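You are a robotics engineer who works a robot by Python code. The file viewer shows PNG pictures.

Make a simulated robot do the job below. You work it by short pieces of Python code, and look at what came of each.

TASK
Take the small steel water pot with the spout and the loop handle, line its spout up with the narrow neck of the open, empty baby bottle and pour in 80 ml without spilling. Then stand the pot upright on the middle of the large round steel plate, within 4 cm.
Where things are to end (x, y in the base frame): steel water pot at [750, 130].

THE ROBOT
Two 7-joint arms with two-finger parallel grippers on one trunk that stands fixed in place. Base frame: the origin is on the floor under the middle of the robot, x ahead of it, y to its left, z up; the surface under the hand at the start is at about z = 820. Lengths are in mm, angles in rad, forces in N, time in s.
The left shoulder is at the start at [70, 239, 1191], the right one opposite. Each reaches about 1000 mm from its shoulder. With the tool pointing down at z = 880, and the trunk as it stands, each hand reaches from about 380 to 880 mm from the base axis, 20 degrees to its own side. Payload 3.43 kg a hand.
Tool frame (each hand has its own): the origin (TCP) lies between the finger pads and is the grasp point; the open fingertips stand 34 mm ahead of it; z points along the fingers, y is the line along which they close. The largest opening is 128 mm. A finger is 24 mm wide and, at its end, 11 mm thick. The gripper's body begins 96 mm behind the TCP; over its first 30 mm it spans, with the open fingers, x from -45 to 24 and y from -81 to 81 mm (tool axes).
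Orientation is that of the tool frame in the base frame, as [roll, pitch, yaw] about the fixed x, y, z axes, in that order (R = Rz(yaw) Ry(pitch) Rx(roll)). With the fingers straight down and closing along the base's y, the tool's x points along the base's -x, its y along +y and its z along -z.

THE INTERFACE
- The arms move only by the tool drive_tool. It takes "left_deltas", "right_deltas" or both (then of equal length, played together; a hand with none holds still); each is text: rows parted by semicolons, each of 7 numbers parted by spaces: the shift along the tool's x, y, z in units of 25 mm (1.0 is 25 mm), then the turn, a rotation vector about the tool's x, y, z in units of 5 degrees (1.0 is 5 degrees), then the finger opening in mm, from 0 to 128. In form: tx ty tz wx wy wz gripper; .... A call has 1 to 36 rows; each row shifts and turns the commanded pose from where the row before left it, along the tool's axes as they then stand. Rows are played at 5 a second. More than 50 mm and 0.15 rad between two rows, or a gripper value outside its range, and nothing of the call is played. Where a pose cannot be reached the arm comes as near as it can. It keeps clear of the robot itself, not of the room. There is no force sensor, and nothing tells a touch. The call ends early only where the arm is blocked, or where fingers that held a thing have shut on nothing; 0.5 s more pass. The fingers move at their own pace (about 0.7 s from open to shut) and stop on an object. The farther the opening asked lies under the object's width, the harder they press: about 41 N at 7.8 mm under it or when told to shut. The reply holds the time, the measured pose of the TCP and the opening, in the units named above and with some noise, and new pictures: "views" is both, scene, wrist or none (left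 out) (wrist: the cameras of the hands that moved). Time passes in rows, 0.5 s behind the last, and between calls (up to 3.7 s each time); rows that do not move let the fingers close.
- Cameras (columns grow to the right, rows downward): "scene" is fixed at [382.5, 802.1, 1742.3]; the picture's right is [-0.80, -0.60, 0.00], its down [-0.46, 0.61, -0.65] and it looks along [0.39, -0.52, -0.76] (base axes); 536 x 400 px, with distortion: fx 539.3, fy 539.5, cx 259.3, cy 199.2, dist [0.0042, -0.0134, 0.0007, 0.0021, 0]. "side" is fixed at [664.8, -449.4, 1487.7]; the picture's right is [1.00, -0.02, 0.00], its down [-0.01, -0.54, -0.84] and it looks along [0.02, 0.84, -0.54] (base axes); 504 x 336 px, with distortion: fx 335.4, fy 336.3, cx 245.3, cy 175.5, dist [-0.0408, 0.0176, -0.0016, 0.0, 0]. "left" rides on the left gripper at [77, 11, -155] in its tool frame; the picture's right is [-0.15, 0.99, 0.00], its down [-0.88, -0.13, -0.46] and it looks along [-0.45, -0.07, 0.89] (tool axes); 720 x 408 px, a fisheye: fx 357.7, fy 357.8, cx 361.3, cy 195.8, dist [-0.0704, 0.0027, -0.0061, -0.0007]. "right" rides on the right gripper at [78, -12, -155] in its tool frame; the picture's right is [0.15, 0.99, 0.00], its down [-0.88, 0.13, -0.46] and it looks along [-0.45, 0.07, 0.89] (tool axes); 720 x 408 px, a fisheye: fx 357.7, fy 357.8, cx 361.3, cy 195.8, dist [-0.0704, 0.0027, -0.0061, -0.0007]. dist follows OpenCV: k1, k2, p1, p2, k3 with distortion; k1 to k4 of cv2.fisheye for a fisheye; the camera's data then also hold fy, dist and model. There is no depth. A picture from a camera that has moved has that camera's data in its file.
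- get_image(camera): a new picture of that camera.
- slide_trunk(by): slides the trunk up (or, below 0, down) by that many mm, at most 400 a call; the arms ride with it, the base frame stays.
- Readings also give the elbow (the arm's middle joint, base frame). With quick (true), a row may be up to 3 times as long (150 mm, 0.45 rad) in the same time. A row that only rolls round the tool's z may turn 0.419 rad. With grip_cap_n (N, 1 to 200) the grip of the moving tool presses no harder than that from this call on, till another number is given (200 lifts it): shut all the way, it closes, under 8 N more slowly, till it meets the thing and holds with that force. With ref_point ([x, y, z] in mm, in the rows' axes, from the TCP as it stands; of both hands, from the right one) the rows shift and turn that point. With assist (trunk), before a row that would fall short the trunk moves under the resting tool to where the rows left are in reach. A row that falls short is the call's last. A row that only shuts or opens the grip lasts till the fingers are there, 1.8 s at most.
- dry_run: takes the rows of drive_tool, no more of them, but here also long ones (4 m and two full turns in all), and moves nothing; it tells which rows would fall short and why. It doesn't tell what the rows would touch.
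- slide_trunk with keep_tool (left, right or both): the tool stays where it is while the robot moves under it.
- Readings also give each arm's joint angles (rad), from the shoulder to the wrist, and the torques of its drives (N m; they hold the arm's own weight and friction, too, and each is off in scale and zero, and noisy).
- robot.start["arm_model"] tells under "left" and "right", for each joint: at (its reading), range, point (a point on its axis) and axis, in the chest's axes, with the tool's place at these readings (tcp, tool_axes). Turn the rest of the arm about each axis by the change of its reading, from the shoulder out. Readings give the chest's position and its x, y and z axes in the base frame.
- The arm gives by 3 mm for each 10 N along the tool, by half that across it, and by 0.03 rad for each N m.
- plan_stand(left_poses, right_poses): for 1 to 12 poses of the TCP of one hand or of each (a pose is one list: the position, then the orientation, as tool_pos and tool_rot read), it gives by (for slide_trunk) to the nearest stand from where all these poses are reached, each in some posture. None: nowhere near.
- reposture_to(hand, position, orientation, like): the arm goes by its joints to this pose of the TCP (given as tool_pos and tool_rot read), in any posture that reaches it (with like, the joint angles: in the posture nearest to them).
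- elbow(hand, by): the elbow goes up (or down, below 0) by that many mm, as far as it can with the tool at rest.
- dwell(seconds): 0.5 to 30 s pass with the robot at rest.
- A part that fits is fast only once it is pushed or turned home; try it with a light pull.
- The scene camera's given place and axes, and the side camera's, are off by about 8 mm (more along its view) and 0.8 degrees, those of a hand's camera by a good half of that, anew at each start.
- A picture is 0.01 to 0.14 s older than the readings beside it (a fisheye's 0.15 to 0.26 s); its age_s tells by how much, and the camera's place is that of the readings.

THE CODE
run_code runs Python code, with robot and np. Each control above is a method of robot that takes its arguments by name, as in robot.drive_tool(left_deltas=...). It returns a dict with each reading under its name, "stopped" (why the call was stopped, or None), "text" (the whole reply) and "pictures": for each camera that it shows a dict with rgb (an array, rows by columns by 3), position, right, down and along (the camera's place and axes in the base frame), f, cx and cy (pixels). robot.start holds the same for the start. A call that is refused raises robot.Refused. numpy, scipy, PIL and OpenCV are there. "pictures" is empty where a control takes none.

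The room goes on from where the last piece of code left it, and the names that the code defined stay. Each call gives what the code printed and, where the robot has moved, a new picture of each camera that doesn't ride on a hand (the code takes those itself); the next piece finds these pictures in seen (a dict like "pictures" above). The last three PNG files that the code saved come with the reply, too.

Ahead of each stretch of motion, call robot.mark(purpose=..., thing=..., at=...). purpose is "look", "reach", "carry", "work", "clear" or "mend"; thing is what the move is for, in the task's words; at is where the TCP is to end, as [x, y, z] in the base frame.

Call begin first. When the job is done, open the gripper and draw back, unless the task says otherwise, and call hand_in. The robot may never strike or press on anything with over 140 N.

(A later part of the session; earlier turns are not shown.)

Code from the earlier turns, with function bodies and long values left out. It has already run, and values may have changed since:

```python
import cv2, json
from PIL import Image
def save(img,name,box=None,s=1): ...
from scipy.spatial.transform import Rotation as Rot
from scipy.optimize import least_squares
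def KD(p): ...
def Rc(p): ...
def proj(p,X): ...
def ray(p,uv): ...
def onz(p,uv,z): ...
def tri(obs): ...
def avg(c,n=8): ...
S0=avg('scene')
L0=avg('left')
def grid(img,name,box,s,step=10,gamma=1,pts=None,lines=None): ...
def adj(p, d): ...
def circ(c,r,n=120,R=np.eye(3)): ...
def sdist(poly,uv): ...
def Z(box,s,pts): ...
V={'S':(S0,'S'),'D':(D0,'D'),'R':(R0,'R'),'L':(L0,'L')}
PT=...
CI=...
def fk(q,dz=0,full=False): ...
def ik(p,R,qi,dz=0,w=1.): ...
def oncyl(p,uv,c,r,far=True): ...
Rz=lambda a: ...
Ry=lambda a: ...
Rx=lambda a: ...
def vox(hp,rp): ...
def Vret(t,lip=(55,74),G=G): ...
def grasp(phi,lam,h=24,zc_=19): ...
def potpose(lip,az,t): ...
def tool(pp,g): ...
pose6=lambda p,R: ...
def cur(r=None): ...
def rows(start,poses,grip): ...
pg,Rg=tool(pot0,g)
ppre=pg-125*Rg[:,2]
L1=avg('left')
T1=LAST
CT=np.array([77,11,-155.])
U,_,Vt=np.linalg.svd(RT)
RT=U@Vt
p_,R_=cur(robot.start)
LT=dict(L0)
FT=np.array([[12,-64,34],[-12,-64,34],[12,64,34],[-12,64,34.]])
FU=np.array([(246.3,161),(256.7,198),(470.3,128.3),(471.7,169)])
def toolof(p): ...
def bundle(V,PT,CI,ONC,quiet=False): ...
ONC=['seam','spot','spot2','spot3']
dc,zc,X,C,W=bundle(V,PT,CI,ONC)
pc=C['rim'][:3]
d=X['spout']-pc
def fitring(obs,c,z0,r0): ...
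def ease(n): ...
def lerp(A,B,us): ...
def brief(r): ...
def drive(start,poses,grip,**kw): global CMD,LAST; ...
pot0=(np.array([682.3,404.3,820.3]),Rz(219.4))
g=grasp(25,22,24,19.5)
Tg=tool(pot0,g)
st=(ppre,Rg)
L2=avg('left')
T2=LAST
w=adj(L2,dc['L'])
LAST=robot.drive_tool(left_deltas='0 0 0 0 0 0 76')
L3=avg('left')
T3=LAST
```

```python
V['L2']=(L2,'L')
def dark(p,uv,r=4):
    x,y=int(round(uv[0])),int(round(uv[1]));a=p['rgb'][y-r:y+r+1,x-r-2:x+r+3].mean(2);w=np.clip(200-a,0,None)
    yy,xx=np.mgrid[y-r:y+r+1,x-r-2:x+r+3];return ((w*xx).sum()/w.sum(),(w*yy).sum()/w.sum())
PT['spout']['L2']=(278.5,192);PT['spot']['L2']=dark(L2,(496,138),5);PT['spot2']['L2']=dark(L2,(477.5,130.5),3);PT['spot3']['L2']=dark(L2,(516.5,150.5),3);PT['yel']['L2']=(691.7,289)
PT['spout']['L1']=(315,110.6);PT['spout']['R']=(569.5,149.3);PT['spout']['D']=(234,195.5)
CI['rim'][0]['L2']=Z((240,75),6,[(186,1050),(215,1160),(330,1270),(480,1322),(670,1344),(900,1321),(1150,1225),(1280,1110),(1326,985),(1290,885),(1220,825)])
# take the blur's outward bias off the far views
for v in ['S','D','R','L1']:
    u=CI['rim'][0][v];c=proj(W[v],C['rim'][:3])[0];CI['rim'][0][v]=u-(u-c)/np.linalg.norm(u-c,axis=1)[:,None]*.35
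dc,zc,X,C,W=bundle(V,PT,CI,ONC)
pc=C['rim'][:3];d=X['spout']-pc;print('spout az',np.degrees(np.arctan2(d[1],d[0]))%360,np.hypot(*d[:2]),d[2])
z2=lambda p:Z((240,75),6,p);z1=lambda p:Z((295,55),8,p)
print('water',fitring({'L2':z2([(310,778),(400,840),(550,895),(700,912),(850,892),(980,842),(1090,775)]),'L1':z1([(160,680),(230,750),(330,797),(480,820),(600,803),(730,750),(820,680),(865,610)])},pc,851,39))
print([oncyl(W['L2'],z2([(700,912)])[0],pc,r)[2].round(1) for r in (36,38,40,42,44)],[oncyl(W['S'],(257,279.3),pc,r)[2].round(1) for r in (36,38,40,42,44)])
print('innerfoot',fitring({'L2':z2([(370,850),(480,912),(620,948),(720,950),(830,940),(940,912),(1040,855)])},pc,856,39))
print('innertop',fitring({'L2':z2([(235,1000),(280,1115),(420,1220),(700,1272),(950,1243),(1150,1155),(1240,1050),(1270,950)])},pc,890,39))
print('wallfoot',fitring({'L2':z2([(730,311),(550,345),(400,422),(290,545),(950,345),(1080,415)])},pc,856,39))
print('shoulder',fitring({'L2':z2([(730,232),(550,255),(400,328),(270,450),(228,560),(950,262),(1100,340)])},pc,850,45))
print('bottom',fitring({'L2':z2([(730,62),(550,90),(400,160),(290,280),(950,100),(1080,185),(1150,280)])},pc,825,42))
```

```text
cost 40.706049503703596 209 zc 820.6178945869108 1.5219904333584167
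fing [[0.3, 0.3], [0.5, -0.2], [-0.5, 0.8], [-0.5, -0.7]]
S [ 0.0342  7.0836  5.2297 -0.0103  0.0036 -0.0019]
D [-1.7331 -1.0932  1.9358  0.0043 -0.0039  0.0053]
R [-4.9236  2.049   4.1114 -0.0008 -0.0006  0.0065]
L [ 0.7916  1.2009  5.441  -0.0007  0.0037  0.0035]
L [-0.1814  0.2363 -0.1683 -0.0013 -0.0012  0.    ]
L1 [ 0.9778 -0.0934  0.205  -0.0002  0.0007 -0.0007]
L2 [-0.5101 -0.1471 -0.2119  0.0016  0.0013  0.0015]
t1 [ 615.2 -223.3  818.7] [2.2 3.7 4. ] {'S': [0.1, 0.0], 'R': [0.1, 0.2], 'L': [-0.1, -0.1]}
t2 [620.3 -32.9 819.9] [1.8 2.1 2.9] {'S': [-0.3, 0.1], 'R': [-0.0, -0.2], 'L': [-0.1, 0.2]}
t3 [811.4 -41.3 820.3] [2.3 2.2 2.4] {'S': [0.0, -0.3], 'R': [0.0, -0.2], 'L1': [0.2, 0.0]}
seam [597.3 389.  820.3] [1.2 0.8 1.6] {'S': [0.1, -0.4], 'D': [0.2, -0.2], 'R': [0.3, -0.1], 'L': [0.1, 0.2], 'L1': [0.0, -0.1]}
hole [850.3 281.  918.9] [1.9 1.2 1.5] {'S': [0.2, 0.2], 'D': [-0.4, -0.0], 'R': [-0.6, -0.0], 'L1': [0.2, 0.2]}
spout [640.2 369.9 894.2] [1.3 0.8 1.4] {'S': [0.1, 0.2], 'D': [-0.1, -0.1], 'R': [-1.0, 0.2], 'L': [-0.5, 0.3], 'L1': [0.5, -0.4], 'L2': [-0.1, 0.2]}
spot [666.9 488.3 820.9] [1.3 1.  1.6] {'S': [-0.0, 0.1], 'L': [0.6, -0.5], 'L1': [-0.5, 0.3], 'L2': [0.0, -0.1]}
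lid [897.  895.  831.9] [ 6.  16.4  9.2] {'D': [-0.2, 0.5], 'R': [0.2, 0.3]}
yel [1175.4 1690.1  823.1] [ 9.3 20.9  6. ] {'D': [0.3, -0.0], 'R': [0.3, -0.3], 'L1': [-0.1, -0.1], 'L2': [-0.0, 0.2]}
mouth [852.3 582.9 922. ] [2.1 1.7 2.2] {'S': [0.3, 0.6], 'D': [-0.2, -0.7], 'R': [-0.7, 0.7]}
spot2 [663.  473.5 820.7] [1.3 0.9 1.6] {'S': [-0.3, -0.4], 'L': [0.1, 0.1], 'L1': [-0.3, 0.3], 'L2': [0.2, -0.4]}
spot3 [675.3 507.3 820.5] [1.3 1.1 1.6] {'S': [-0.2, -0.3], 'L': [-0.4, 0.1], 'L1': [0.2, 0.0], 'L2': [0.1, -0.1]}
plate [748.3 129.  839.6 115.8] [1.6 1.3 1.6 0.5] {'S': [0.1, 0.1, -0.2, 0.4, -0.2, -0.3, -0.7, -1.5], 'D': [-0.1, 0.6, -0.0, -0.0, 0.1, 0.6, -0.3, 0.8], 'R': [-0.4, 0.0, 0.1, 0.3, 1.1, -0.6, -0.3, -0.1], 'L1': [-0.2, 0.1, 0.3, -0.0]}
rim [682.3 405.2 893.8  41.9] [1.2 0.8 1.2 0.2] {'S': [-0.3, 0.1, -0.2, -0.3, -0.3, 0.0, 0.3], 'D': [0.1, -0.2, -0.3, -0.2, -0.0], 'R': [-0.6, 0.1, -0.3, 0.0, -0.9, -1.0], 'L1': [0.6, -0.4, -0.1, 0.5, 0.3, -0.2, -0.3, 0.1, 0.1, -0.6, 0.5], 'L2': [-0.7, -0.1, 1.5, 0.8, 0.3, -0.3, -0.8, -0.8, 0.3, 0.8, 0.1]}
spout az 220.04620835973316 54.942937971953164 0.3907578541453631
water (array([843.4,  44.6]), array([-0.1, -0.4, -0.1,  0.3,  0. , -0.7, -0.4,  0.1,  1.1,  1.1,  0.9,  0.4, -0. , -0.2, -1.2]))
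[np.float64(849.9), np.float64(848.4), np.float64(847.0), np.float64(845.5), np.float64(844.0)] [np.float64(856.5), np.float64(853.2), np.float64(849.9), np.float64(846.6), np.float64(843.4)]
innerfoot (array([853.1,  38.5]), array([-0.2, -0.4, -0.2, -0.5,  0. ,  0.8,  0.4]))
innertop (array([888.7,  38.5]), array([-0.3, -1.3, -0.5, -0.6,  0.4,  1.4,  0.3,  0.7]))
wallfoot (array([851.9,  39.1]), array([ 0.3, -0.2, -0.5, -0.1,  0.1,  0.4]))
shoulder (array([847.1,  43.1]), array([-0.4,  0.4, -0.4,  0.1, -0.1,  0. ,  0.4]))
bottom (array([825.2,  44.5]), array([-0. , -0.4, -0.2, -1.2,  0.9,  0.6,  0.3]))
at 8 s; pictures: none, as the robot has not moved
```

```python
from scipy.interpolate import CubicSpline,PchipInterpolator
def cam2tool(w,dcl):
    lt=adj(LT,dcl);R=Rc(w).T@Rc(lt);return w['position']-R@lt['position'],R
Tt=cam2tool(W['L2'],dc['L']);print(Tt[0],CMD[0],Rot.from_matrix(Tt[1]@CMD[1].T).as_rotvec(degrees=True))
pot0=(np.array([pc[0],pc[1],zc]),Rz(220.0))
LIP=pot0[1].T@(X['spout']-pot0[0]);print(LIP)
g=(pot0[1].T@(Tt[0]-pot0[0]),pot0[1].T@Tt[1])
LIPT=g[1].T@(LIP-g[0]);print('lip in tool',LIPT)
M=X['mouth'].copy()
potpts=np.vstack([circ([0,0,h],r,48) for h,r in [(0,46.5),(10,46.5),(20,46.5),(29,46.5),(35,41),(45,41),(55,41),(65,41),(73,42)]]+[np.linspace([40,0,40],LIP,15)]+[np.linspace([-63,0,70],[-40,0,30],5)])
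def box(xs,ys,zs): return np.array(np.meshgrid(xs,ys,zs)).reshape(3,-1).T
handpts=np.vstack([box([-12,0,12],[-68,-57,-45.5,45.5,57,68],np.linspace(-96,34,27)),box([-45,-10,24],np.linspace(-81,81,30),[-96,-126]),box([50,100],np.linspace(-25,45,8),[-140,-190])])
def bdist(Pw):
    r=np.hypot(Pw[:,0]-M[0],Pw[:,1]-M[1]);z=Pw[:,2]
    d=lambda R,H:np.hypot(np.maximum(r-R,0),np.maximum(z-H,0))
    return np.minimum(d(18.5,M[2]),d(26.5,M[2]-20)).min()
def clear(pp):
    T=tool(pp,g);return round(bdist(potpts@pp[1].T+pp[0]),1),round(bdist(handpts@T[1].T+T[0]),1)
az=220;s=Rz(az)[:,0];up=np.array([0,0,1.])
def bez(P,u):
    P=np.array(P,float)
    while len(P)>1: P=P[:-1]*(1-u)+P[1:]*u
    return P[0]
endp=potpose(M+42*up-14*s,az,30)
b0=pot0[0];b1=endp[0];print(b0,b1)
ctrl=[b0,b0+110*up,b0+170*up-60*s,b1+90*up+55*s,b1+55*up+8*s,b1]
uu=np.linspace(0,1,400);cv=np.array([bez(ctrl,u) for u in uu]);al=np.r_[0,np.cumsum(np.linalg.norm(np.diff(cv,axis=0),axis=1))];print(al[-1])
pps=[];q=np.array(LAST['left_joint angles'])
for e in ease(24):
    b=bez(ctrl,np.interp(e*al[-1],al,uu));k=np.clip((e-.3)/.7,0,1);t=30*(k*k*(2-k))
    pp=(b,Rz(az)@Ry(t));pps.append(pp);T=tool(pp,g);q,er=ik(*T,q);J=fk(q,0,True)[2]
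    print(b.round(),round(t,1),clear(pp),round(np.linalg.norm(J[5]-J[1])),q.round(2))
poses=[tool(pp,g) for pp in pps]
print(robot.dry_run(left_deltas=rows(CMD,poses+[tool(potpose(M+h*up-7*s,az,t),g) for t,h in [(36,12),(45,8),(55,8),(65,8),(75,8)]],76))['text'])
print([(t,clear(potpose(M+h*up-7*s,az,t))) for t,h in [(36,12),(40,10),(45,8),(55,8),(65,8),(75,8)]])
```

```text
[673.16936    402.94836516 862.18010969] [675.22466605 402.48336301 862.38008516] [-0.14063633  0.00295139  0.19341432]
[54.9429201   0.04431082 73.62282862]
lip in tool [ 25.32238292 -23.77069003 -44.72007685]
[682.28731629 405.23721779 820.61789459] [927.62549956 646.1673289  927.6716015 ]
459.07486489195486
[682. 405. 823.] 0.0 (np.float64(156.9), np.float64(177.7)) 547 [ 1.28  1.   -1.44  1.74  1.06 -1.28  1.06]
[682. 405. 828.] 0.0 (np.float64(156.8), np.float64(177.5)) 546 [ 1.28  1.   -1.44  1.74  1.07 -1.28  1.06]
[683. 406. 838.] 0.0 (np.float64(156.3), np.float64(177.0)) 545 [ 1.3   1.   -1.44  1.75  1.08 -1.3   1.05]
[684. 407. 851.] 0.0 (np.float64(155.8), np.float64(175.4)) 544 [ 1.32  1.01 -1.43  1.75  1.1  -1.32  1.04]
[687. 409. 868.] 0.0 (np.float64(155.2), np.float64(171.9)) 546 [ 1.34  1.01 -1.42  1.75  1.12 -1.34  1.03]
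[692. 414. 886.] 0.0 (np.float64(153.9), np.float64(165.0)) 550 [ 1.37  1.01 -1.41  1.73  1.15 -1.37  1.  ]
[700. 422. 905.] 0.0 (np.float64(148.6), np.float64(154.8)) 559 [ 1.4   1.01 -1.39  1.7   1.18 -1.39  0.96]
[712. 433. 924.] 0.0 (np.float64(133.7), np.float64(142.4)) 573 [ 1.43  1.   -1.38  1.64  1.2  -1.4   0.9 ]
[727. 448. 941.] 0.0 (np.float64(117.3), np.float64(128.7)) 592 [ 1.46  0.98 -1.37  1.56  1.23 -1.41  0.84]
[745. 466. 955.] 0.6 (np.float64(99.7), np.float64(112.6)) 612 [ 1.48  0.96 -1.37  1.48  1.24 -1.41  0.77]
[764. 485. 966.] 2.0 (np.float64(81.0), np.float64(98.1)) 631 [ 1.5   0.94 -1.36  1.39  1.23 -1.4   0.7 ]
[784. 505. 975.] 4.2 (np.float64(68.1), np.float64(88.0)) 648 [ 1.51  0.92 -1.37  1.31  1.21 -1.37  0.64]
[805. 526. 981.] 7.0 (np.float64(65.4), np.float64(82.0)) 663 [ 1.52  0.9  -1.37  1.24  1.18 -1.33  0.58]
[826. 546. 985.] 10.2 (np.float64(69.2), np.float64(76.2)) 677 [ 1.52  0.88 -1.37  1.16  1.14 -1.27  0.54]
[846. 566. 987.] 13.5 (np.float64(67.0), np.float64(75.1)) 690 [ 1.52  0.86 -1.38  1.09  1.11 -1.2   0.5 ]
[865. 585. 986.] 16.8 (np.float64(52.6), np.float64(67.7)) 702 [ 1.51  0.84 -1.38  1.02  1.07 -1.13  0.46]
[882. 603. 982.] 19.9 (np.float64(44.6), np.float64(61.6)) 713 [ 1.5   0.82 -1.39  0.94  1.04 -1.05  0.43]
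[898. 618. 976.] 22.7 (np.float64(36.3), np.float64(58.6)) 724 [ 1.49  0.79 -1.39  0.86  1.02 -0.98  0.4 ]
[910. 630. 967.] 25.0 (np.float64(29.2), np.float64(58.5)) 733 [ 1.47  0.76 -1.39  0.79  1.   -0.9   0.38]
[919. 639. 956.] 26.9 (np.float64(30.0), np.float64(56.5)) 739 [ 1.45  0.74 -1.39  0.73  0.99 -0.84  0.37]
[924. 643. 944.] 28.3 (np.float64(30.8), np.float64(51.2)) 742 [ 1.43  0.73 -1.4   0.7   0.97 -0.79  0.38]
[926. 645. 935.] 29.3 (np.float64(28.5), np.float64(45.4)) 743 [ 1.41  0.72 -1.4   0.69  0.95 -0.76  0.39]
[927. 646. 930.] 29.8 (np.float64(26.7), np.float64(41.2)) 743 [ 1.4   0.72 -1.4   0.68  0.94 -0.74  0.41]
[928. 646. 928.] 30.0 (np.float64(26.2), np.float64(39.8)) 743 [ 1.4   0.72 -1.41  0.68  0.93 -0.74  0.41]
every row is in reach
[(36, (np.float64(4.6), np.float64(16.3))), (40, (np.float64(4.1), np.float64(15.2))), (45, (np.float64(3.4), np.float64(14.0))), (55, (np.float64(5.7), np.float64(14.0))), (65, (np.float64(7.8), np.float64(13.5))), (75, (np.float64(8.0), np.float64(11.8)))]
at 8 s; pictures: scene, side
```

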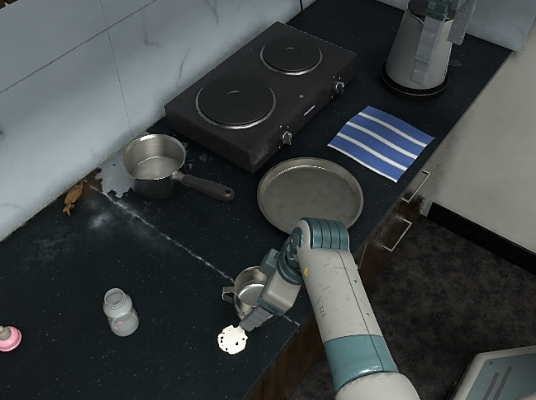

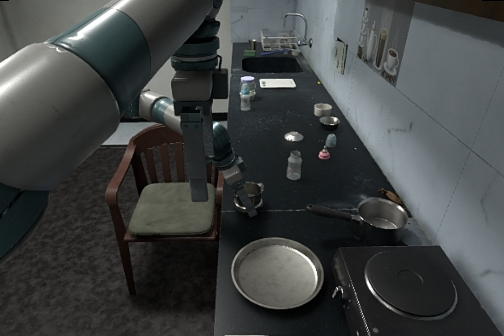

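```python
off=CMD[0]-Tt[0];dR=Rot.from_matrix(CMD[1]@Tt[1].T).as_rotvec()
poses=[(p+off*(1-e),Rot.from_rotvec(dR*(1-e)).as_matrix()@R) for (p,R),e in zip(poses,ease(24))]
CMD2=CMD
robot.mark(purpose='carry',thing='steel water pot',at=[float(v) for v in poses[-1][0]])
drive(CMD,poses,76)
L4=avg('left');T4=LAST;CMD4=CMD;S4=avg('scene');D4=avg('side');R4=avg('right')
w=adj(L4,dc['L'])
grid(L4['rgb'],'a.png',(0,0,720,408),2,step=20,gamma=.7,lines=[proj(w,circ(M,18))],pts=proj(adj(LT,dc['L']),LIPT));
a=grid(S4['rgb'],None,(30,230,190,370),5,gamma=.7);b=grid(D4['rgb'],None,(255,115,335,185),10,gamma=.7)
Image.fromarray(np.hstack([a,b])).save('b.png')
```

```text
{'stopped': None, 'clock': 14.0, 'left_tool_pos': [902.7, 632.1, 958.4], 'left_tool_rot': [2.818, 0.839, -3.079], 'left_gripper_width': 91.2, 'left_joint angles': [1.381, 0.747, -1.37, 0.744, 0.885, -0.761, 0.443], 'left_joint torques': [30.0, 4.03, 4.71, 0.54, -0.57, 1.05, -0.22], 'left_elbow': [401.2, 507.8, 1137.6], 'chest position': [6.2, 3.0, 1194.3]}
err [-0.8  0.9 -1. ] [ 0.03 -0.09 -0.  ]
at 15 s; pictures: scene, side, a.png, b.png
```

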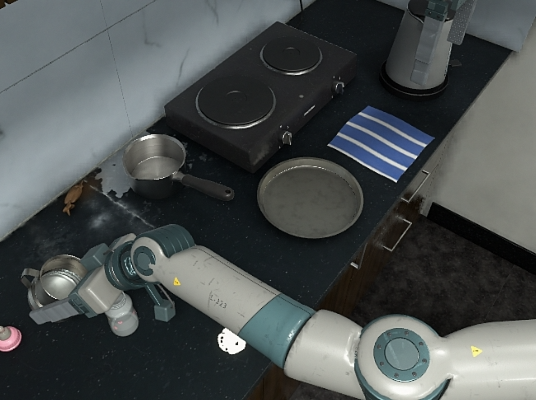

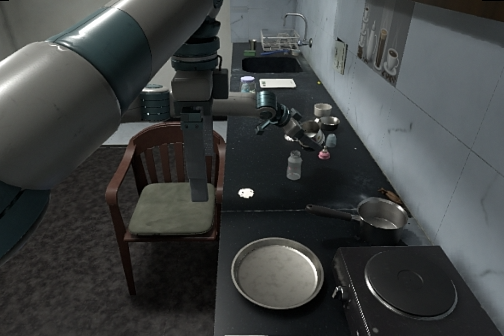

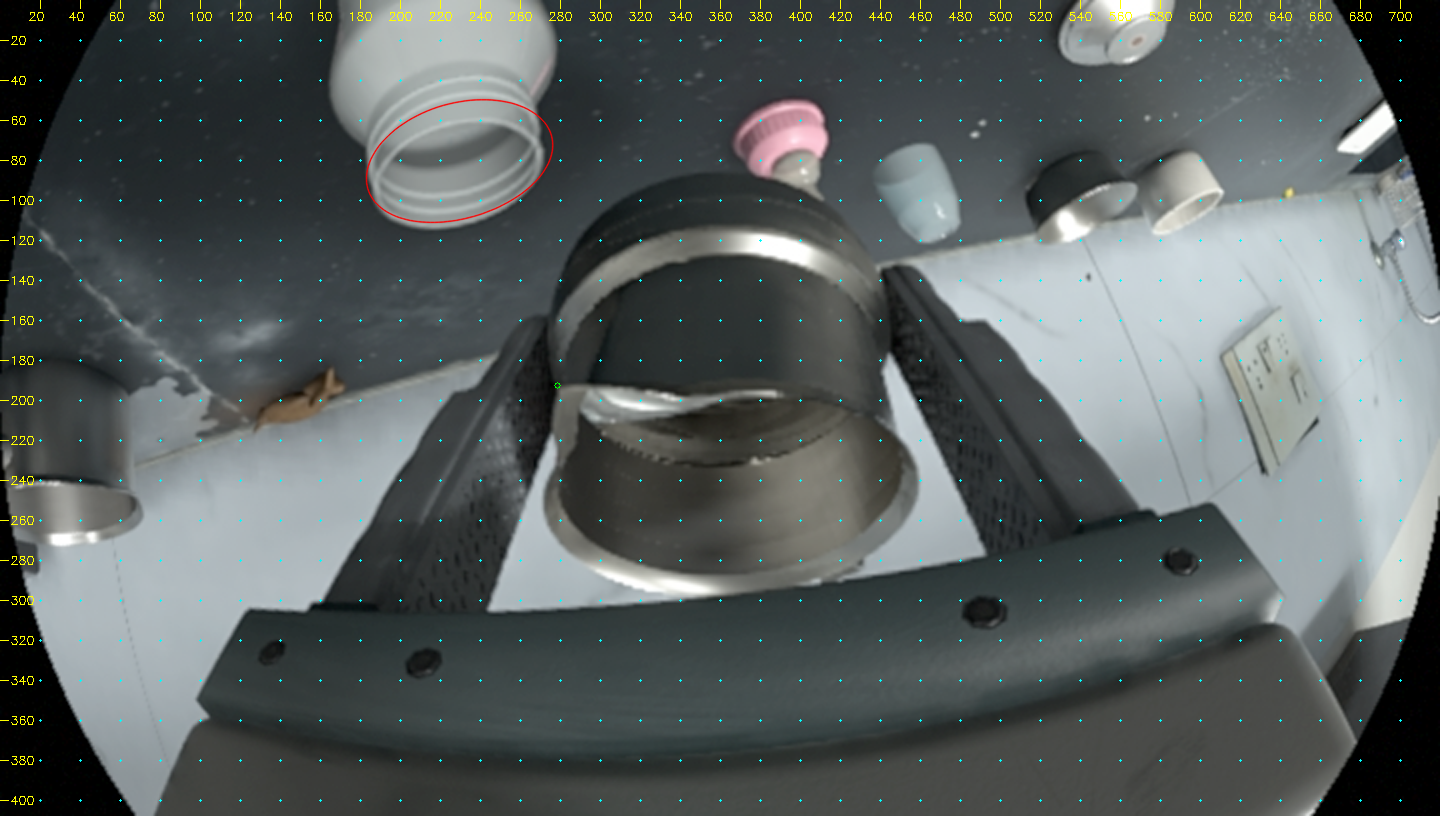

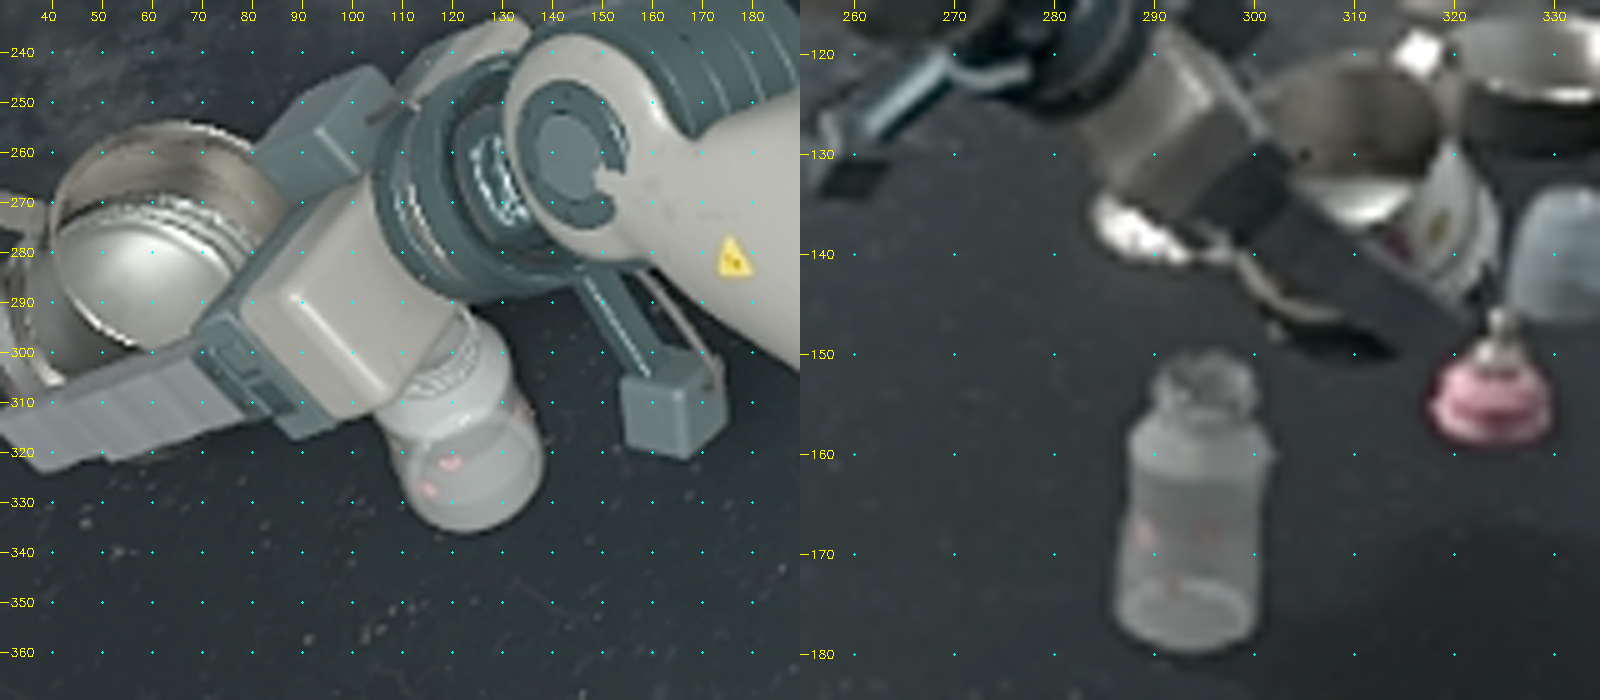

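```python
grid(L4['rgb'],'a.png',(155,0,295,125),10,gamma=1)
grid(L4['rgb'],'b.png',(240,75,480,310),6,gamma=.65)
a=grid(L1['rgb'],None,(448,203,532,285),10,gamma=1)
b=grid(L4['rgb'],None,(355,40,439,122),10,gamma=1)
Image.fromarray(np.hstack([a,b])).save('c.png')
for n,Lx,Tx,Cx in [('1',L1,T1,(ppre,Rg)),('2',L2,T2,CMD2),('3',L3,T3,CMD2),('4',L4,T4,CMD4)]:
    a=toolof(Lx);b=cur(Tx);print(n,'cam',(a[0]-Cx[0]).round(1),Rot.from_matrix(a[1]@Cx[1].T).as_rotvec(degrees=True).round(2),'read',(b[0]-Cx[0]).round(1),Rot.from_matrix(b[1]@Cx[1].T).as_rotvec(degrees=True).round(2))
```

```text
1 cam [-1.8 -0.2  0.9] [-0.11  0.2   0.04] read [-0.6 -0.  -0.7] [-0.02  0.23 -0.03]
2 cam [-1.7  0.8 -0. ] [-0.24 -0.1   0.19] read [-0.1  0.4 -0.5] [-0.15  0.02  0.19]
3 cam [-1.5  0.2 -0. ] [-0.29 -0.02  0.21] read [-0.6  0.4 -0.4] [-0.15  0.02  0.19]
4 cam [-2.  -0.2  1.5] [ 0.01 -0.1   0.03] read [-0.8  0.9 -1. ] [ 0.03 -0.09 -0.  ]
at 15 s; pictures: a.png, b.png, c.png
```

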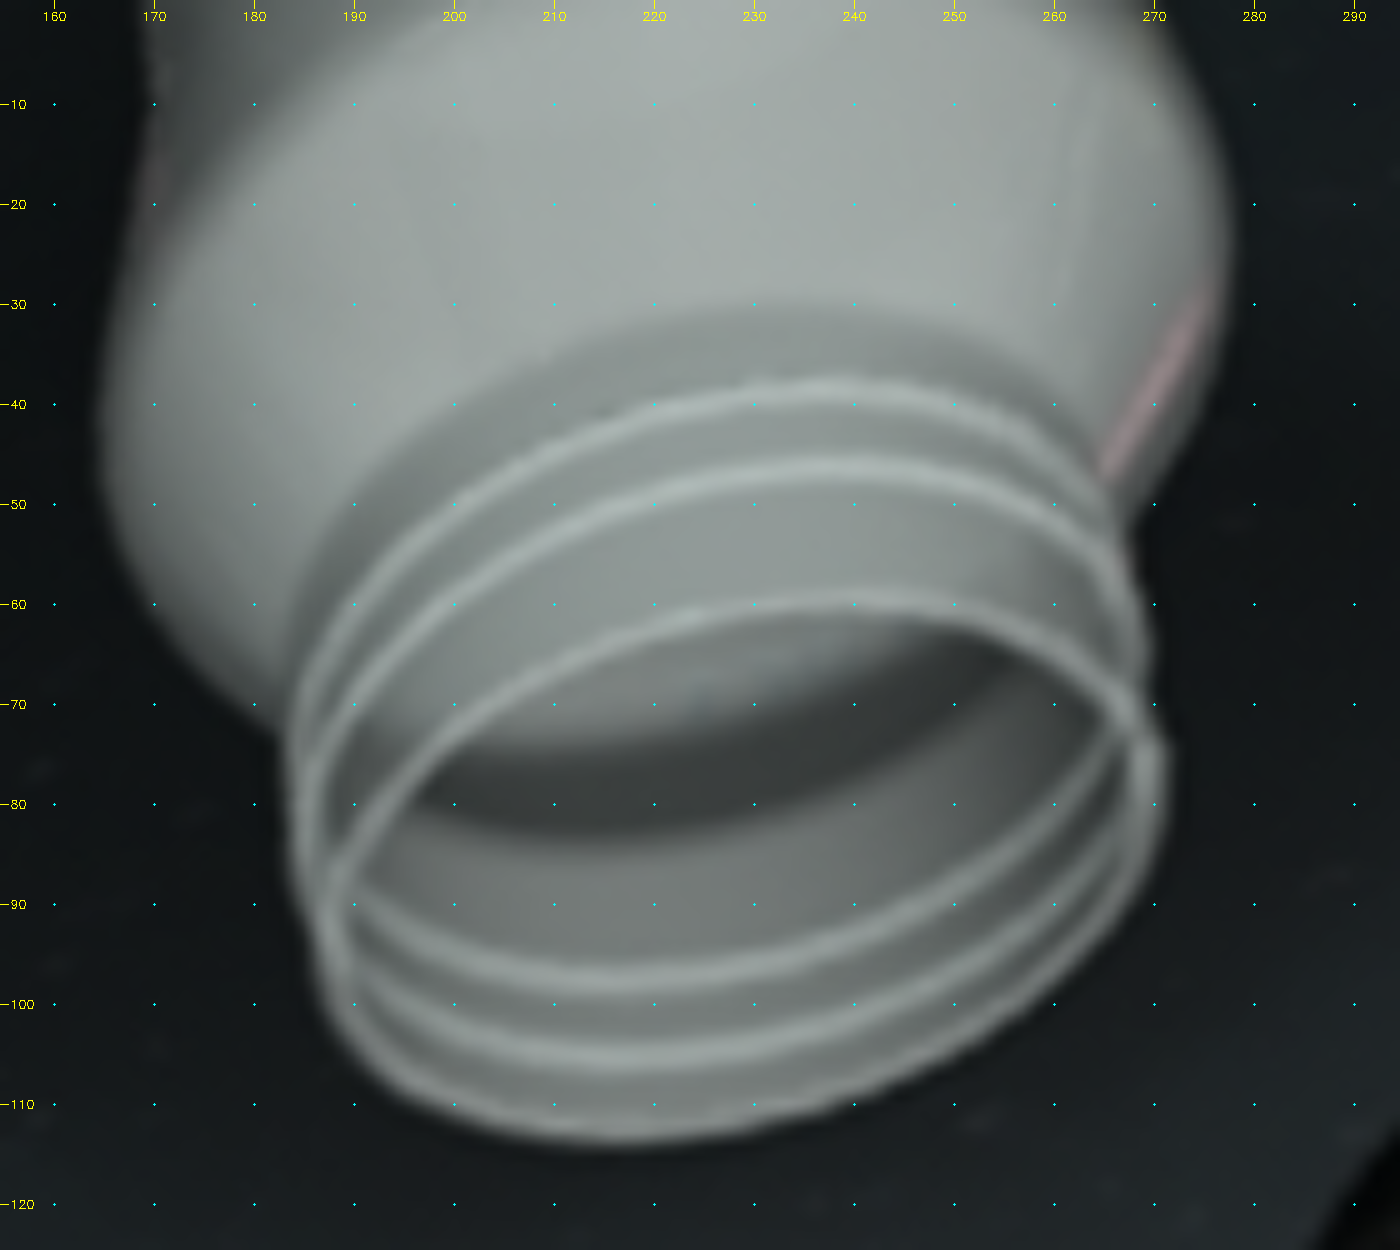

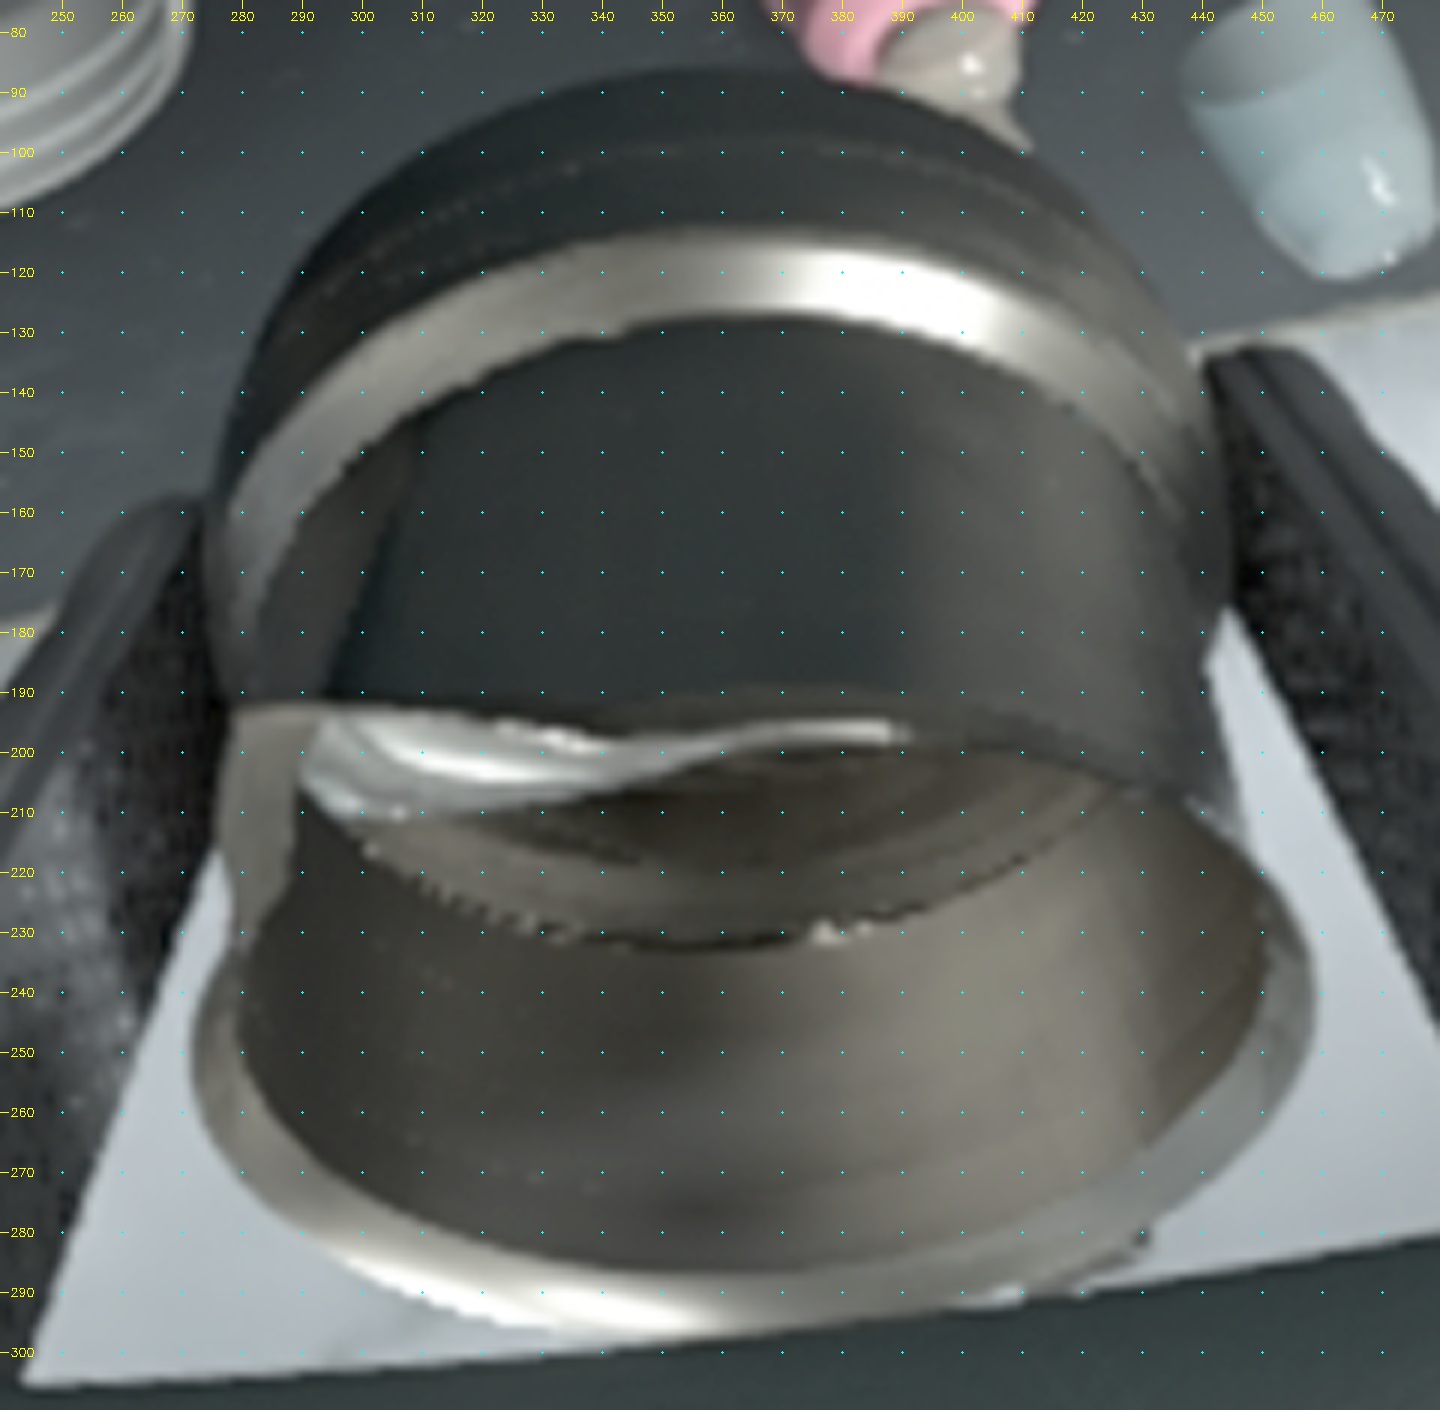

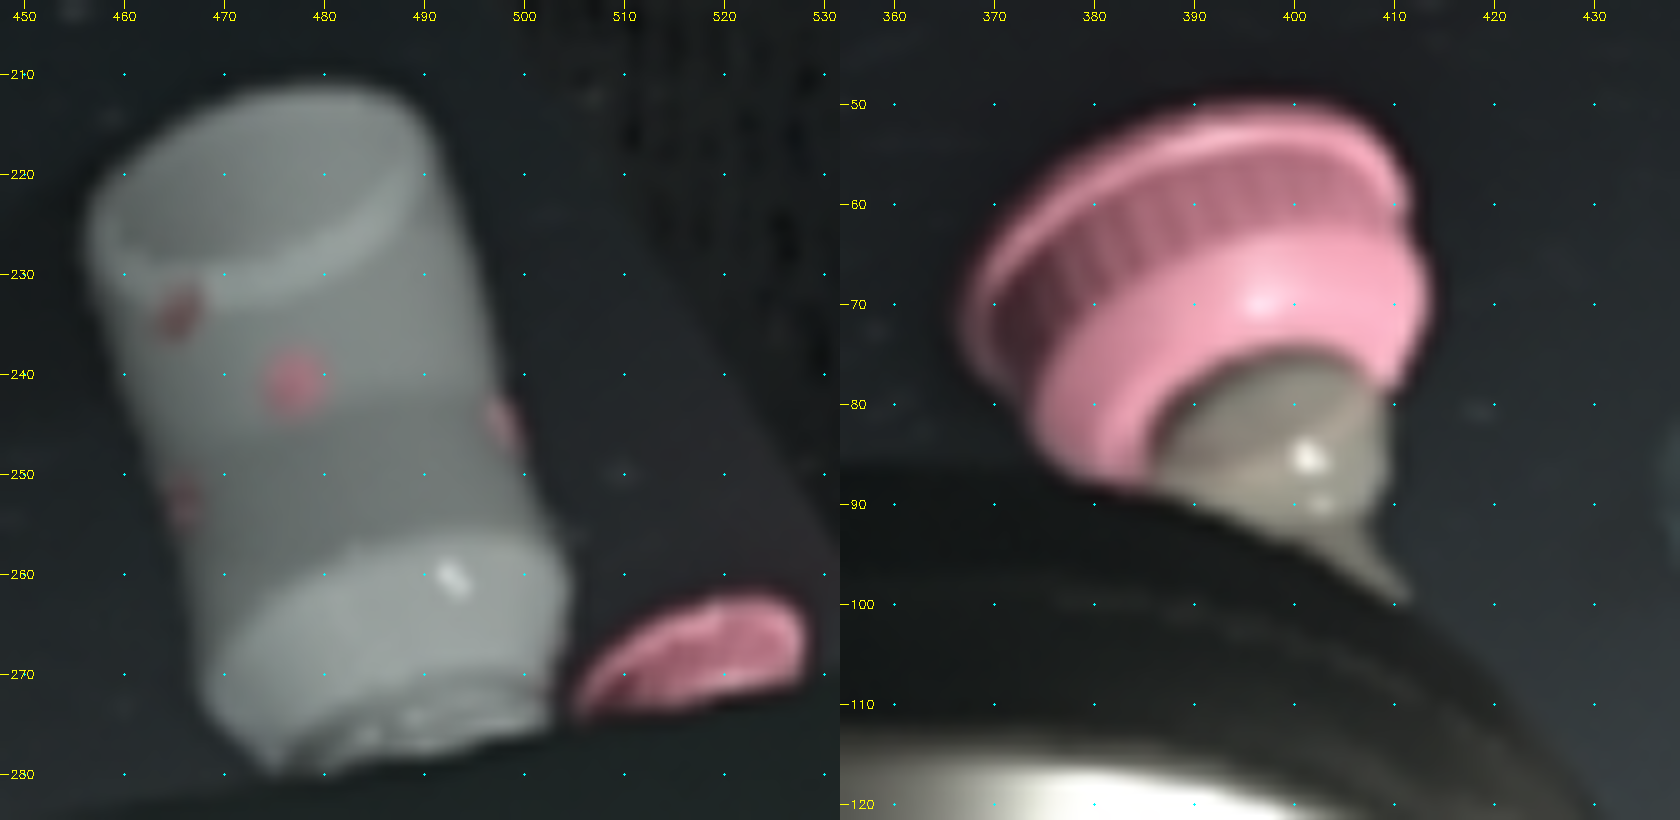

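```python
from scipy.ndimage import map_coordinates,gaussian_filter
def snap(p,uv,n,mode,half=1.5):
    im=p['rgb'].astype(float).mean(2);out=[]
    for u,d in zip(uv,n):
        ts=np.arange(-half,half+.01,.1);tn=np.array([-d[1],d[0]])
        f=np.mean([map_coordinates(im,(u+ts[:,None]*d+k*tn).T[::-1],order=3) for k in(-.7,0,.7)],0)
        k=f.argmax() if mode=='ridge' else np.gradient(f).argmin()
        out.append(u+ts[k]*d)
    return np.array(out)
def radial(uv):
    n=uv-uv.mean(0);return n/np.linalg.norm(n,axis=1)[:,None]
V['L4']=(L4,'L')
uS=Z((92,280),12,[(152,215),(165,175),(190,140),(235,112),(285,100),(325,108),(360,130),(393,185),(345,255),(300,285),(245,300),(205,295),(175,275)]);uS=snap(S0,uS,radial(uS),'ridge',.8)
u4=Z((155,0),10,[(330,915),(400,790),(520,680),(690,617),(850,600),(1000,625),(1110,695),(1152,780),(1110,910),(980,1025),(820,1098),(620,1135),(480,1118),(380,1065),(335,990)]);u4=snap(L4,u4,radial(u4),'ridge',1)
CI['neck']=({'S':uS,'L4':u4},[852,583,922,17])
PT.pop('mouth',None)
PT['yel']['L4']=(644.3,96.3)
dc,zc,X,C,W=bundle(V,PT,CI,ONC)
M=C['neck'][:3]
def sil(v,prof,c):
    P2=np.vstack([proj(W[v],circ([c[0],c[1],z],r,90)) for z,r in zip(np.linspace(prof[0][0],prof[-1][0],50),np.interp(np.linspace(prof[0][0],prof[-1][0],50),*zip(*prof)))])
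    o=P2.min(0)-3;m=np.zeros(tuple(((P2.max(0)-o+3)*8).astype(int)[::-1]),np.uint8)
    for ring in P2.reshape(50,-1,2): cv2.fillPoly(m,[np.round((ring-o)*8).astype(np.int32)],255)
    c_=max(cv2.findContours(m,0,1)[0],key=len)[:,0]/8+o
    t=np.roll(c_,-8,0)-np.roll(c_,8,0);n=np.c_[-t[:,1],t[:,0]];n/=np.linalg.norm(n,axis=1)[:,None]
    if ((c_-c_.mean(0))*n).sum()<0:n=-n
    return c_[::12],n[::12]
HS=np.array([0,3,8,20,32,45,58,70,76,82,88])
r0=np.array([23,25,26,26,25.5,24.5,24.5,25.5,25.5,22.5,17.5])
def silres(v,uv,c,z0,rr):
    d=ray(W[v],uv);hs=np.linspace(0,HS[-1],177);zs=z0+hs;o=W[v]['position']
    P3=o+d[:,None]*((zs-o[2])[None]/d[:,2:3])[...,None]
    e=np.hypot(P3[...,0]-c[0],P3[...,1]-c[1])-PchipInterpolator(HS,rr)(hs)
    return e.min(1),hs[e.argmin(1)]
x=np.r_[M[:2],zc,r0]
for it in range(3):
    E={}
    for v in ['S','D','L1','L4']:
        u,n=sil(v,list(zip(x[2]+HS,x[3:])),x[:2]);k=(silres(v,u,x[:2],x[2],x[3:])[1]<85)&(u[:,1]>5)
        E[v]=snap(V[v][0],u[k],n[k],'edge',{'S':1.8,'D':1.5,'L1':2.5,'L4':6}[v])
    f=lambda x:np.r_[np.concatenate([silres(v,E[v],x[:2],x[2],x[3:])[0]/{'S':.6,'D':1.2,'L1':.4,'L4':.4}[v] for v in E]),np.diff(x[5:12],2)/.7,(x[3:]-r0)/2,(x[2]-zc)/1]
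    sol=least_squares(f,x,loss='soft_l1');x=sol.x
print(x.round(1),{v:(silres(v,E[v],x[:2],x[2],x[3:])[0].mean().round(2),silres(v,E[v],x[:2],x[2],x[3:])[0].std().round(2)) for v in E})
BX=x.copy()
ims=[]
for v,b_,s_ in [('S',(96,280,146,345),10),('L1',(448,205,513,286),8),('L4',(150,0,290,162),4)]:
    ims.append(grid(V[v][0]['rgb'],None,b_,s_,lines=[sil(v,list(zip(x[2]+HS,x[3:])),x[:2])[0],proj(W[v],circ(M,C['neck'][3]))],pts=E[v])[:648])
Image.fromarray(np.hstack(ims)).save('a.png')
```

```text
cost 40.12747377072522 239 zc 820.7255662916089 1.4230855742674067
fing [[0.3, 0.4], [0.5, -0.0], [-0.5, 0.6], [-0.4, -0.9]]
S [ 1.1317  5.795   5.0699 -0.0112  0.003   0.0008]
D [-1.6318 -0.9801  3.2431  0.0042 -0.004   0.0071]
R [-4.6356  1.6462  4.2137 -0.0007 -0.0008  0.0069]
L [ 0.7783  1.1574  5.4672 -0.0008  0.0036  0.0046]
L [-0.1874  0.2513 -0.143  -0.0013 -0.001   0.0002]
L1 [ 0.8894 -0.0777  0.1945 -0.0003  0.0002 -0.0007]
L2 [-0.62   -0.0822 -0.2571  0.0014  0.001   0.0016]
L4 [ 0.1317 -0.1114  0.0377  0.0003  0.0005 -0.    ]
t1 [ 614.5 -223.2  818.2] [2.  3.6 4. ] {'S': [0.0, -0.1], 'R': [0.1, 0.1], 'L': [-0.0, -0.2]}
t2 [619.7 -32.6 819.7] [1.7 2.1 2.9] {'S': [-0.3, 0.0], 'R': [-0.0, -0.3], 'L': [-0.1, 0.2]}
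t3 [810.6 -41.2 820.4] [2.1 2.1 2.3] {'S': [-0.0, -0.3], 'R': [0.0, -0.3], 'L1': [0.2, 0.1]}
seam [597.3 388.9 820.5] [1.2 0.8 1.5] {'S': [0.1, -0.4], 'D': [0.2, -0.2], 'R': [0.2, 0.0], 'L': [0.1, 0.2], 'L1': [0.0, -0.2]}
hole [849.8 280.6 919.1] [1.8 1.1 1.4] {'S': [0.2, 0.4], 'D': [-0.4, -0.1], 'R': [-0.7, 0.1], 'L1': [0.2, 0.3]}
spout [640.1 369.7 894.4] [1.3 0.7 1.4] {'S': [0.2, 0.3], 'D': [-0.2, -0.1], 'R': [-1.0, 0.3], 'L': [-0.5, 0.3], 'L1': [0.5, -0.5], 'L2': [-0.1, 0.2]}
spot [667.1 488.1 821. ] [1.3 0.9 1.5] {'S': [0.0, 0.2], 'L': [0.6, -0.5], 'L1': [-0.5, 0.4], 'L2': [0.0, -0.1]}
lid [897.4 896.4 830.6] [ 6.  16.5  9.2] {'D': [-0.2, 0.4], 'R': [0.2, 0.3]}
yel [1173.6 1682.1  825.2] [ 8.5 19.6  5.3] {'D': [0.2, -0.2], 'R': [0.2, -0.2], 'L1': [-0.2, -0.1], 'L2': [-0.0, 0.2], 'L4': [0.1, -0.1]}
spot2 [663.1 473.4 820.8] [1.3 0.9 1.5] {'S': [-0.2, -0.3], 'L': [0.1, 0.1], 'L1': [-0.2, 0.3], 'L2': [0.2, -0.4]}
spot3 [675.5 507.1 820.6] [1.3 0.9 1.5] {'S': [-0.2, -0.2], 'L': [-0.4, 0.1], 'L1': [0.2, 0.1], 'L2': [0.1, -0.2]}
plate [747.8 129.  839.7 115.6] [1.5 1.3 1.5 0.5] {'S': [0.1, 0.1, -0.2, 0.4, -0.1, -0.3, -0.7, -1.5], 'D': [-0.1, 0.5, -0.1, -0.0, 0.1, 0.6, -0.3, 0.8], 'R': [-0.4, 0.0, 0.1, 0.3, 1.1, -0.6, -0.2, -0.1], 'L1': [-0.2, 0.1, 0.3, -0.0]}
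rim [682.2 405.  894.   41.8] [1.2 0.7 1.2 0.2] {'S': [-0.3, 0.2, -0.1, -0.2, -0.3, -0.0, 0.3], 'D': [0.1, -0.3, -0.4, -0.2, 0.1], 'R': [-0.6, -0.1, -0.4, -0.0, -0.8, -0.9], 'L1': [0.6, -0.4, -0.1, 0.5, 0.4, -0.2, -0.2, 0.2, 0.1, -0.6, 0.5], 'L2': [-0.7, -0.1, 1.5, 0.8, 0.3, -0.3, -0.8, -0.8, 0.3, 0.8, 0.1]}
neck [853.8 582.5 922.8  15.8] [2.2 0.8 1.9 0.3] {'S': [-0.1, -0.0, 0.0, -0.0, -0.0, -0.3, -0.3, 0.5, -0.3, -0.1, -0.0, -0.3, 0.4], 'L4': [0.4, -0.2, -0.2, -0.1, 0.1, 0.1, 0.3, -0.3, 0.1, -0.2, -0.2, 0.0, 0.3, 0.2, -0.4]}
[855.3 582.4 820.5  22.1  25.1  25.5  25.6  24.7  23.6  23.7  25.1  23.7  19.1  18.8] {'S': (np.float64(-0.23), np.float64(0.67)), 'D': (np.float64(-0.52), np.float64(2.03)), 'L1': (np.float64(0.01), np.float64(0.41)), 'L4': (np.float64(0.02), np.float64(0.4))}
at 15 s; pictures: a.png
```

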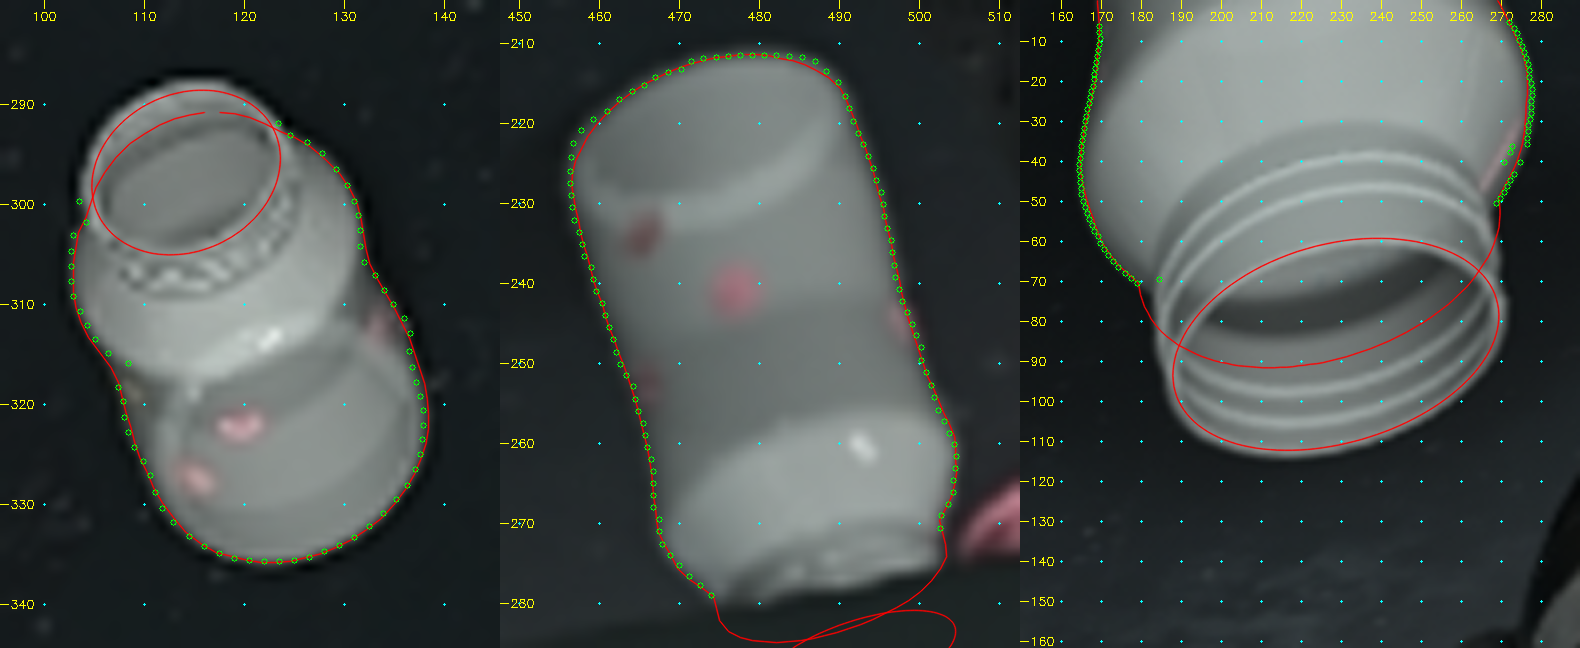

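```python
M=np.array([854.5,582.5,922.5])
Tt=cam2tool(W['L2'],dc['L']);pc=C['rim'][:3]
pot0=(np.array([pc[0],pc[1],zc]),Rz(220.0));LIP=pot0[1].T@(X['spout']-pot0[0])
g=(pot0[1].T@(Tt[0]-pot0[0]),pot0[1].T@Tt[1]);LIPT=g[1].T@(LIP-g[0]);print(LIP,LIPT)
def potof(T): R=T[1]@g[1].T;return T[0]-R@g[0],R
def report(T):
    pp=potof(T);lip=T[0]+T[1]@LIPT;d=lip-M;n=np.cross(up,s);a=pp[1][:,2]
    print('lip along/lat/height',round(d@s,1),round(d@n,1),round(d[2],1),'tilt',np.degrees(np.arccos(a[2])).round(2),'side roll',np.degrees(np.arcsin(pp[1][2,1])).round(2));return pp
T4c=cam2tool(W['L4'],dc['L']);pp4=report(T4c);report(CMD)
def inpot(w,pp):
    q=dict(w);q['position']=pp[1].T@(w['position']-pp[0])
    for k in ['right','down','along']: q[k]=pp[1].T@w[k]
    return q
wp=inpot(W['L4'],pp4)
for uv in [(303,212.3),(312,211.3),(325,209.5),(340,206.5),(355,202.5),(370,199.7),(388,198.3)]:
    a=oncyl(wp,uv,[0,0],44)
    if a[2]<1: a=onz(wp,uv,1)
    print(a.round(1),(pp4[0]+pp4[1]@a)[2].round(1))
G=vox([.8,2,5,10,26,32,68,73.5],[38,41,43.3,44.2,43.5,38.5,38.5,41.5])
zw=(G@pp4[1].T+pp4[0])[:,2]
print([(z,(zw<z).sum()/2000) for z in range(942,958,2)])
print([(h,round((G[:,2]<h).sum()/2000)) for h in (22,23,24,25,26,27)])
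print([(t,round(Vret(t,LIP[[0,2]])),round(Vret(t,(41,73.5)))) for t in range(36,72,2)])
for t,h in [(38,13),(45,10),(55,8),(65,8)]:
    pp=potpose(M+h*up-5*s,az,t);T=tool(pp,g);lt=adj(LT,dc['L'])
    print(t,clear(pp),[proj(lt,(circ([M[0],M[1],z],24)-T[0])@T[1])[:,1].round().take([0,30,60,90]).tolist() for z in (845,866)])
```

```text
[54.92133907 -0.05146543 73.70586107] [ 25.45744297 -23.71845999 -44.87980634]
lip along/lat/height -10.8 -3.1 42.8 tilt 30.08 side roll 0.05
lip along/lat/height -12.4 -1.9 41.5 tilt 29.99 side roll -0.0
[-5.6 43.6 22.8] 951.6
[-12.1  42.3  18.5] 951.1
[-20.6  38.9  13.3] 950.8
[-28.8  33.2   8.2] 950.6
[-35.6  25.9   4.1] 950.4
[-40.4  17.3   2.8] 951.8
[-43.6   5.9   5.4] 955.6
[(942, np.float64(84.6925)), (944, np.float64(95.5)), (946, np.float64(106.825)), (948, np.float64(118.582)), (950, np.float64(130.66)), (952, np.float64(142.8985)), (954, np.float64(155.1875)), (956, np.float64(167.48))]
[(22, 125), (23, 131), (24, 136), (25, 142), (26, 148), (27, 154)]
[(36, 181, 233), (38, 165, 221), (40, 149, 207), (42, 133, 193), (44, 119, 179), (46, 105, 166), (48, 93, 153), (50, 82, 140), (52, 71, 128), (54, 62, 117), (56, 53, 107), (58, 45, 97), (60, 37, 87), (62, 31, 78), (64, 25, 70), (66, 20, 62), (68, 15, 54), (70, 11, 47)]
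38 (np.float64(5.1), np.float64(16.7)) [[34.0, -11.0, -35.0, 20.0], [66.0, 19.0, -4.0, 54.0]]
45 (np.float64(4.4), np.float64(15.1)) [[31.0, -17.0, -35.0, 24.0], [65.0, 16.0, -0.0, 61.0]]
55 (np.float64(5.3), np.float64(13.9)) [[27.0, -25.0, -34.0, 32.0], [63.0, 11.0, 7.0, 73.0]]
65 (np.float64(7.7), np.float64(13.6)) [[25.0, -33.0, -29.0, 43.0], [62.0, 6.0, 16.0, 86.0]]
at 15 s; pictures: none, as the robot has not moved
```

```python
corr=CMD[0]-T4c[0];print(corr)
def target(al,lat,h,t):
    T=tool(potpose(M+h*up+al*s+lat*np.cross(up,s),az,t),g);return T[0]+corr,T[1]
Tn=target(-6,0,15,39)
robot.mark(purpose='work',thing='line the spout up with the neck of the baby bottle',at=[float(v) for v in Tn[0]])
drive(CMD,lerp(CMD,Tn,ease(9)),76)
L5=avg('left');T5=LAST;CMD5=CMD;S5=avg('scene');D5=avg('side');R5=avg('right')
w=adj(L5,dc['L']);report(cam2tool(w,dc['L']))
grid(L5['rgb'],'a.png',(150,0,470,310),4,step=10,gamma=.7,lines=[proj(w,circ(M,15.9))],pts=proj(adj(LT,dc['L']),LIPT));
grid(L5['rgb'],'b.png',(195,105,345,245),9,step=10,gamma=.8);
a=grid(S5['rgb'],None,(30,230,190,370),5,gamma=.7);b=grid(D5['rgb'],None,(255,115,335,185),10,gamma=.7)
Image.fromarray(np.hstack([a,b])).save('c.png')
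```

```text
[ 2.10037848 -0.00299252 -1.39229618]
{'stopped': None, 'clock': 17.3, 'left_tool_pos': [899.5, 626.0, 940.6], 'left_tool_rot': [2.657, 0.957, 3.074], 'left_gripper_width': 91.2, 'left_joint angles': [1.299, 0.792, -1.382, 0.888, 0.562, -0.686, 0.75], 'left_joint torques': [29.57, 4.47, 5.61, 0.43, -0.59, 0.91, -0.27], 'left_elbow': [384.6, 522.8, 1111.5], 'chest position': [6.2, 2.9, 1194.3]}
err [-2.4  0.3  0.1] [-0.02  0.07 -0.21]
lip along/lat/height -6.9 -0.2 15.7 tilt 38.92 side roll 0.05
at 18 s; pictures: scene, side, a.png, b.png, c.png
```

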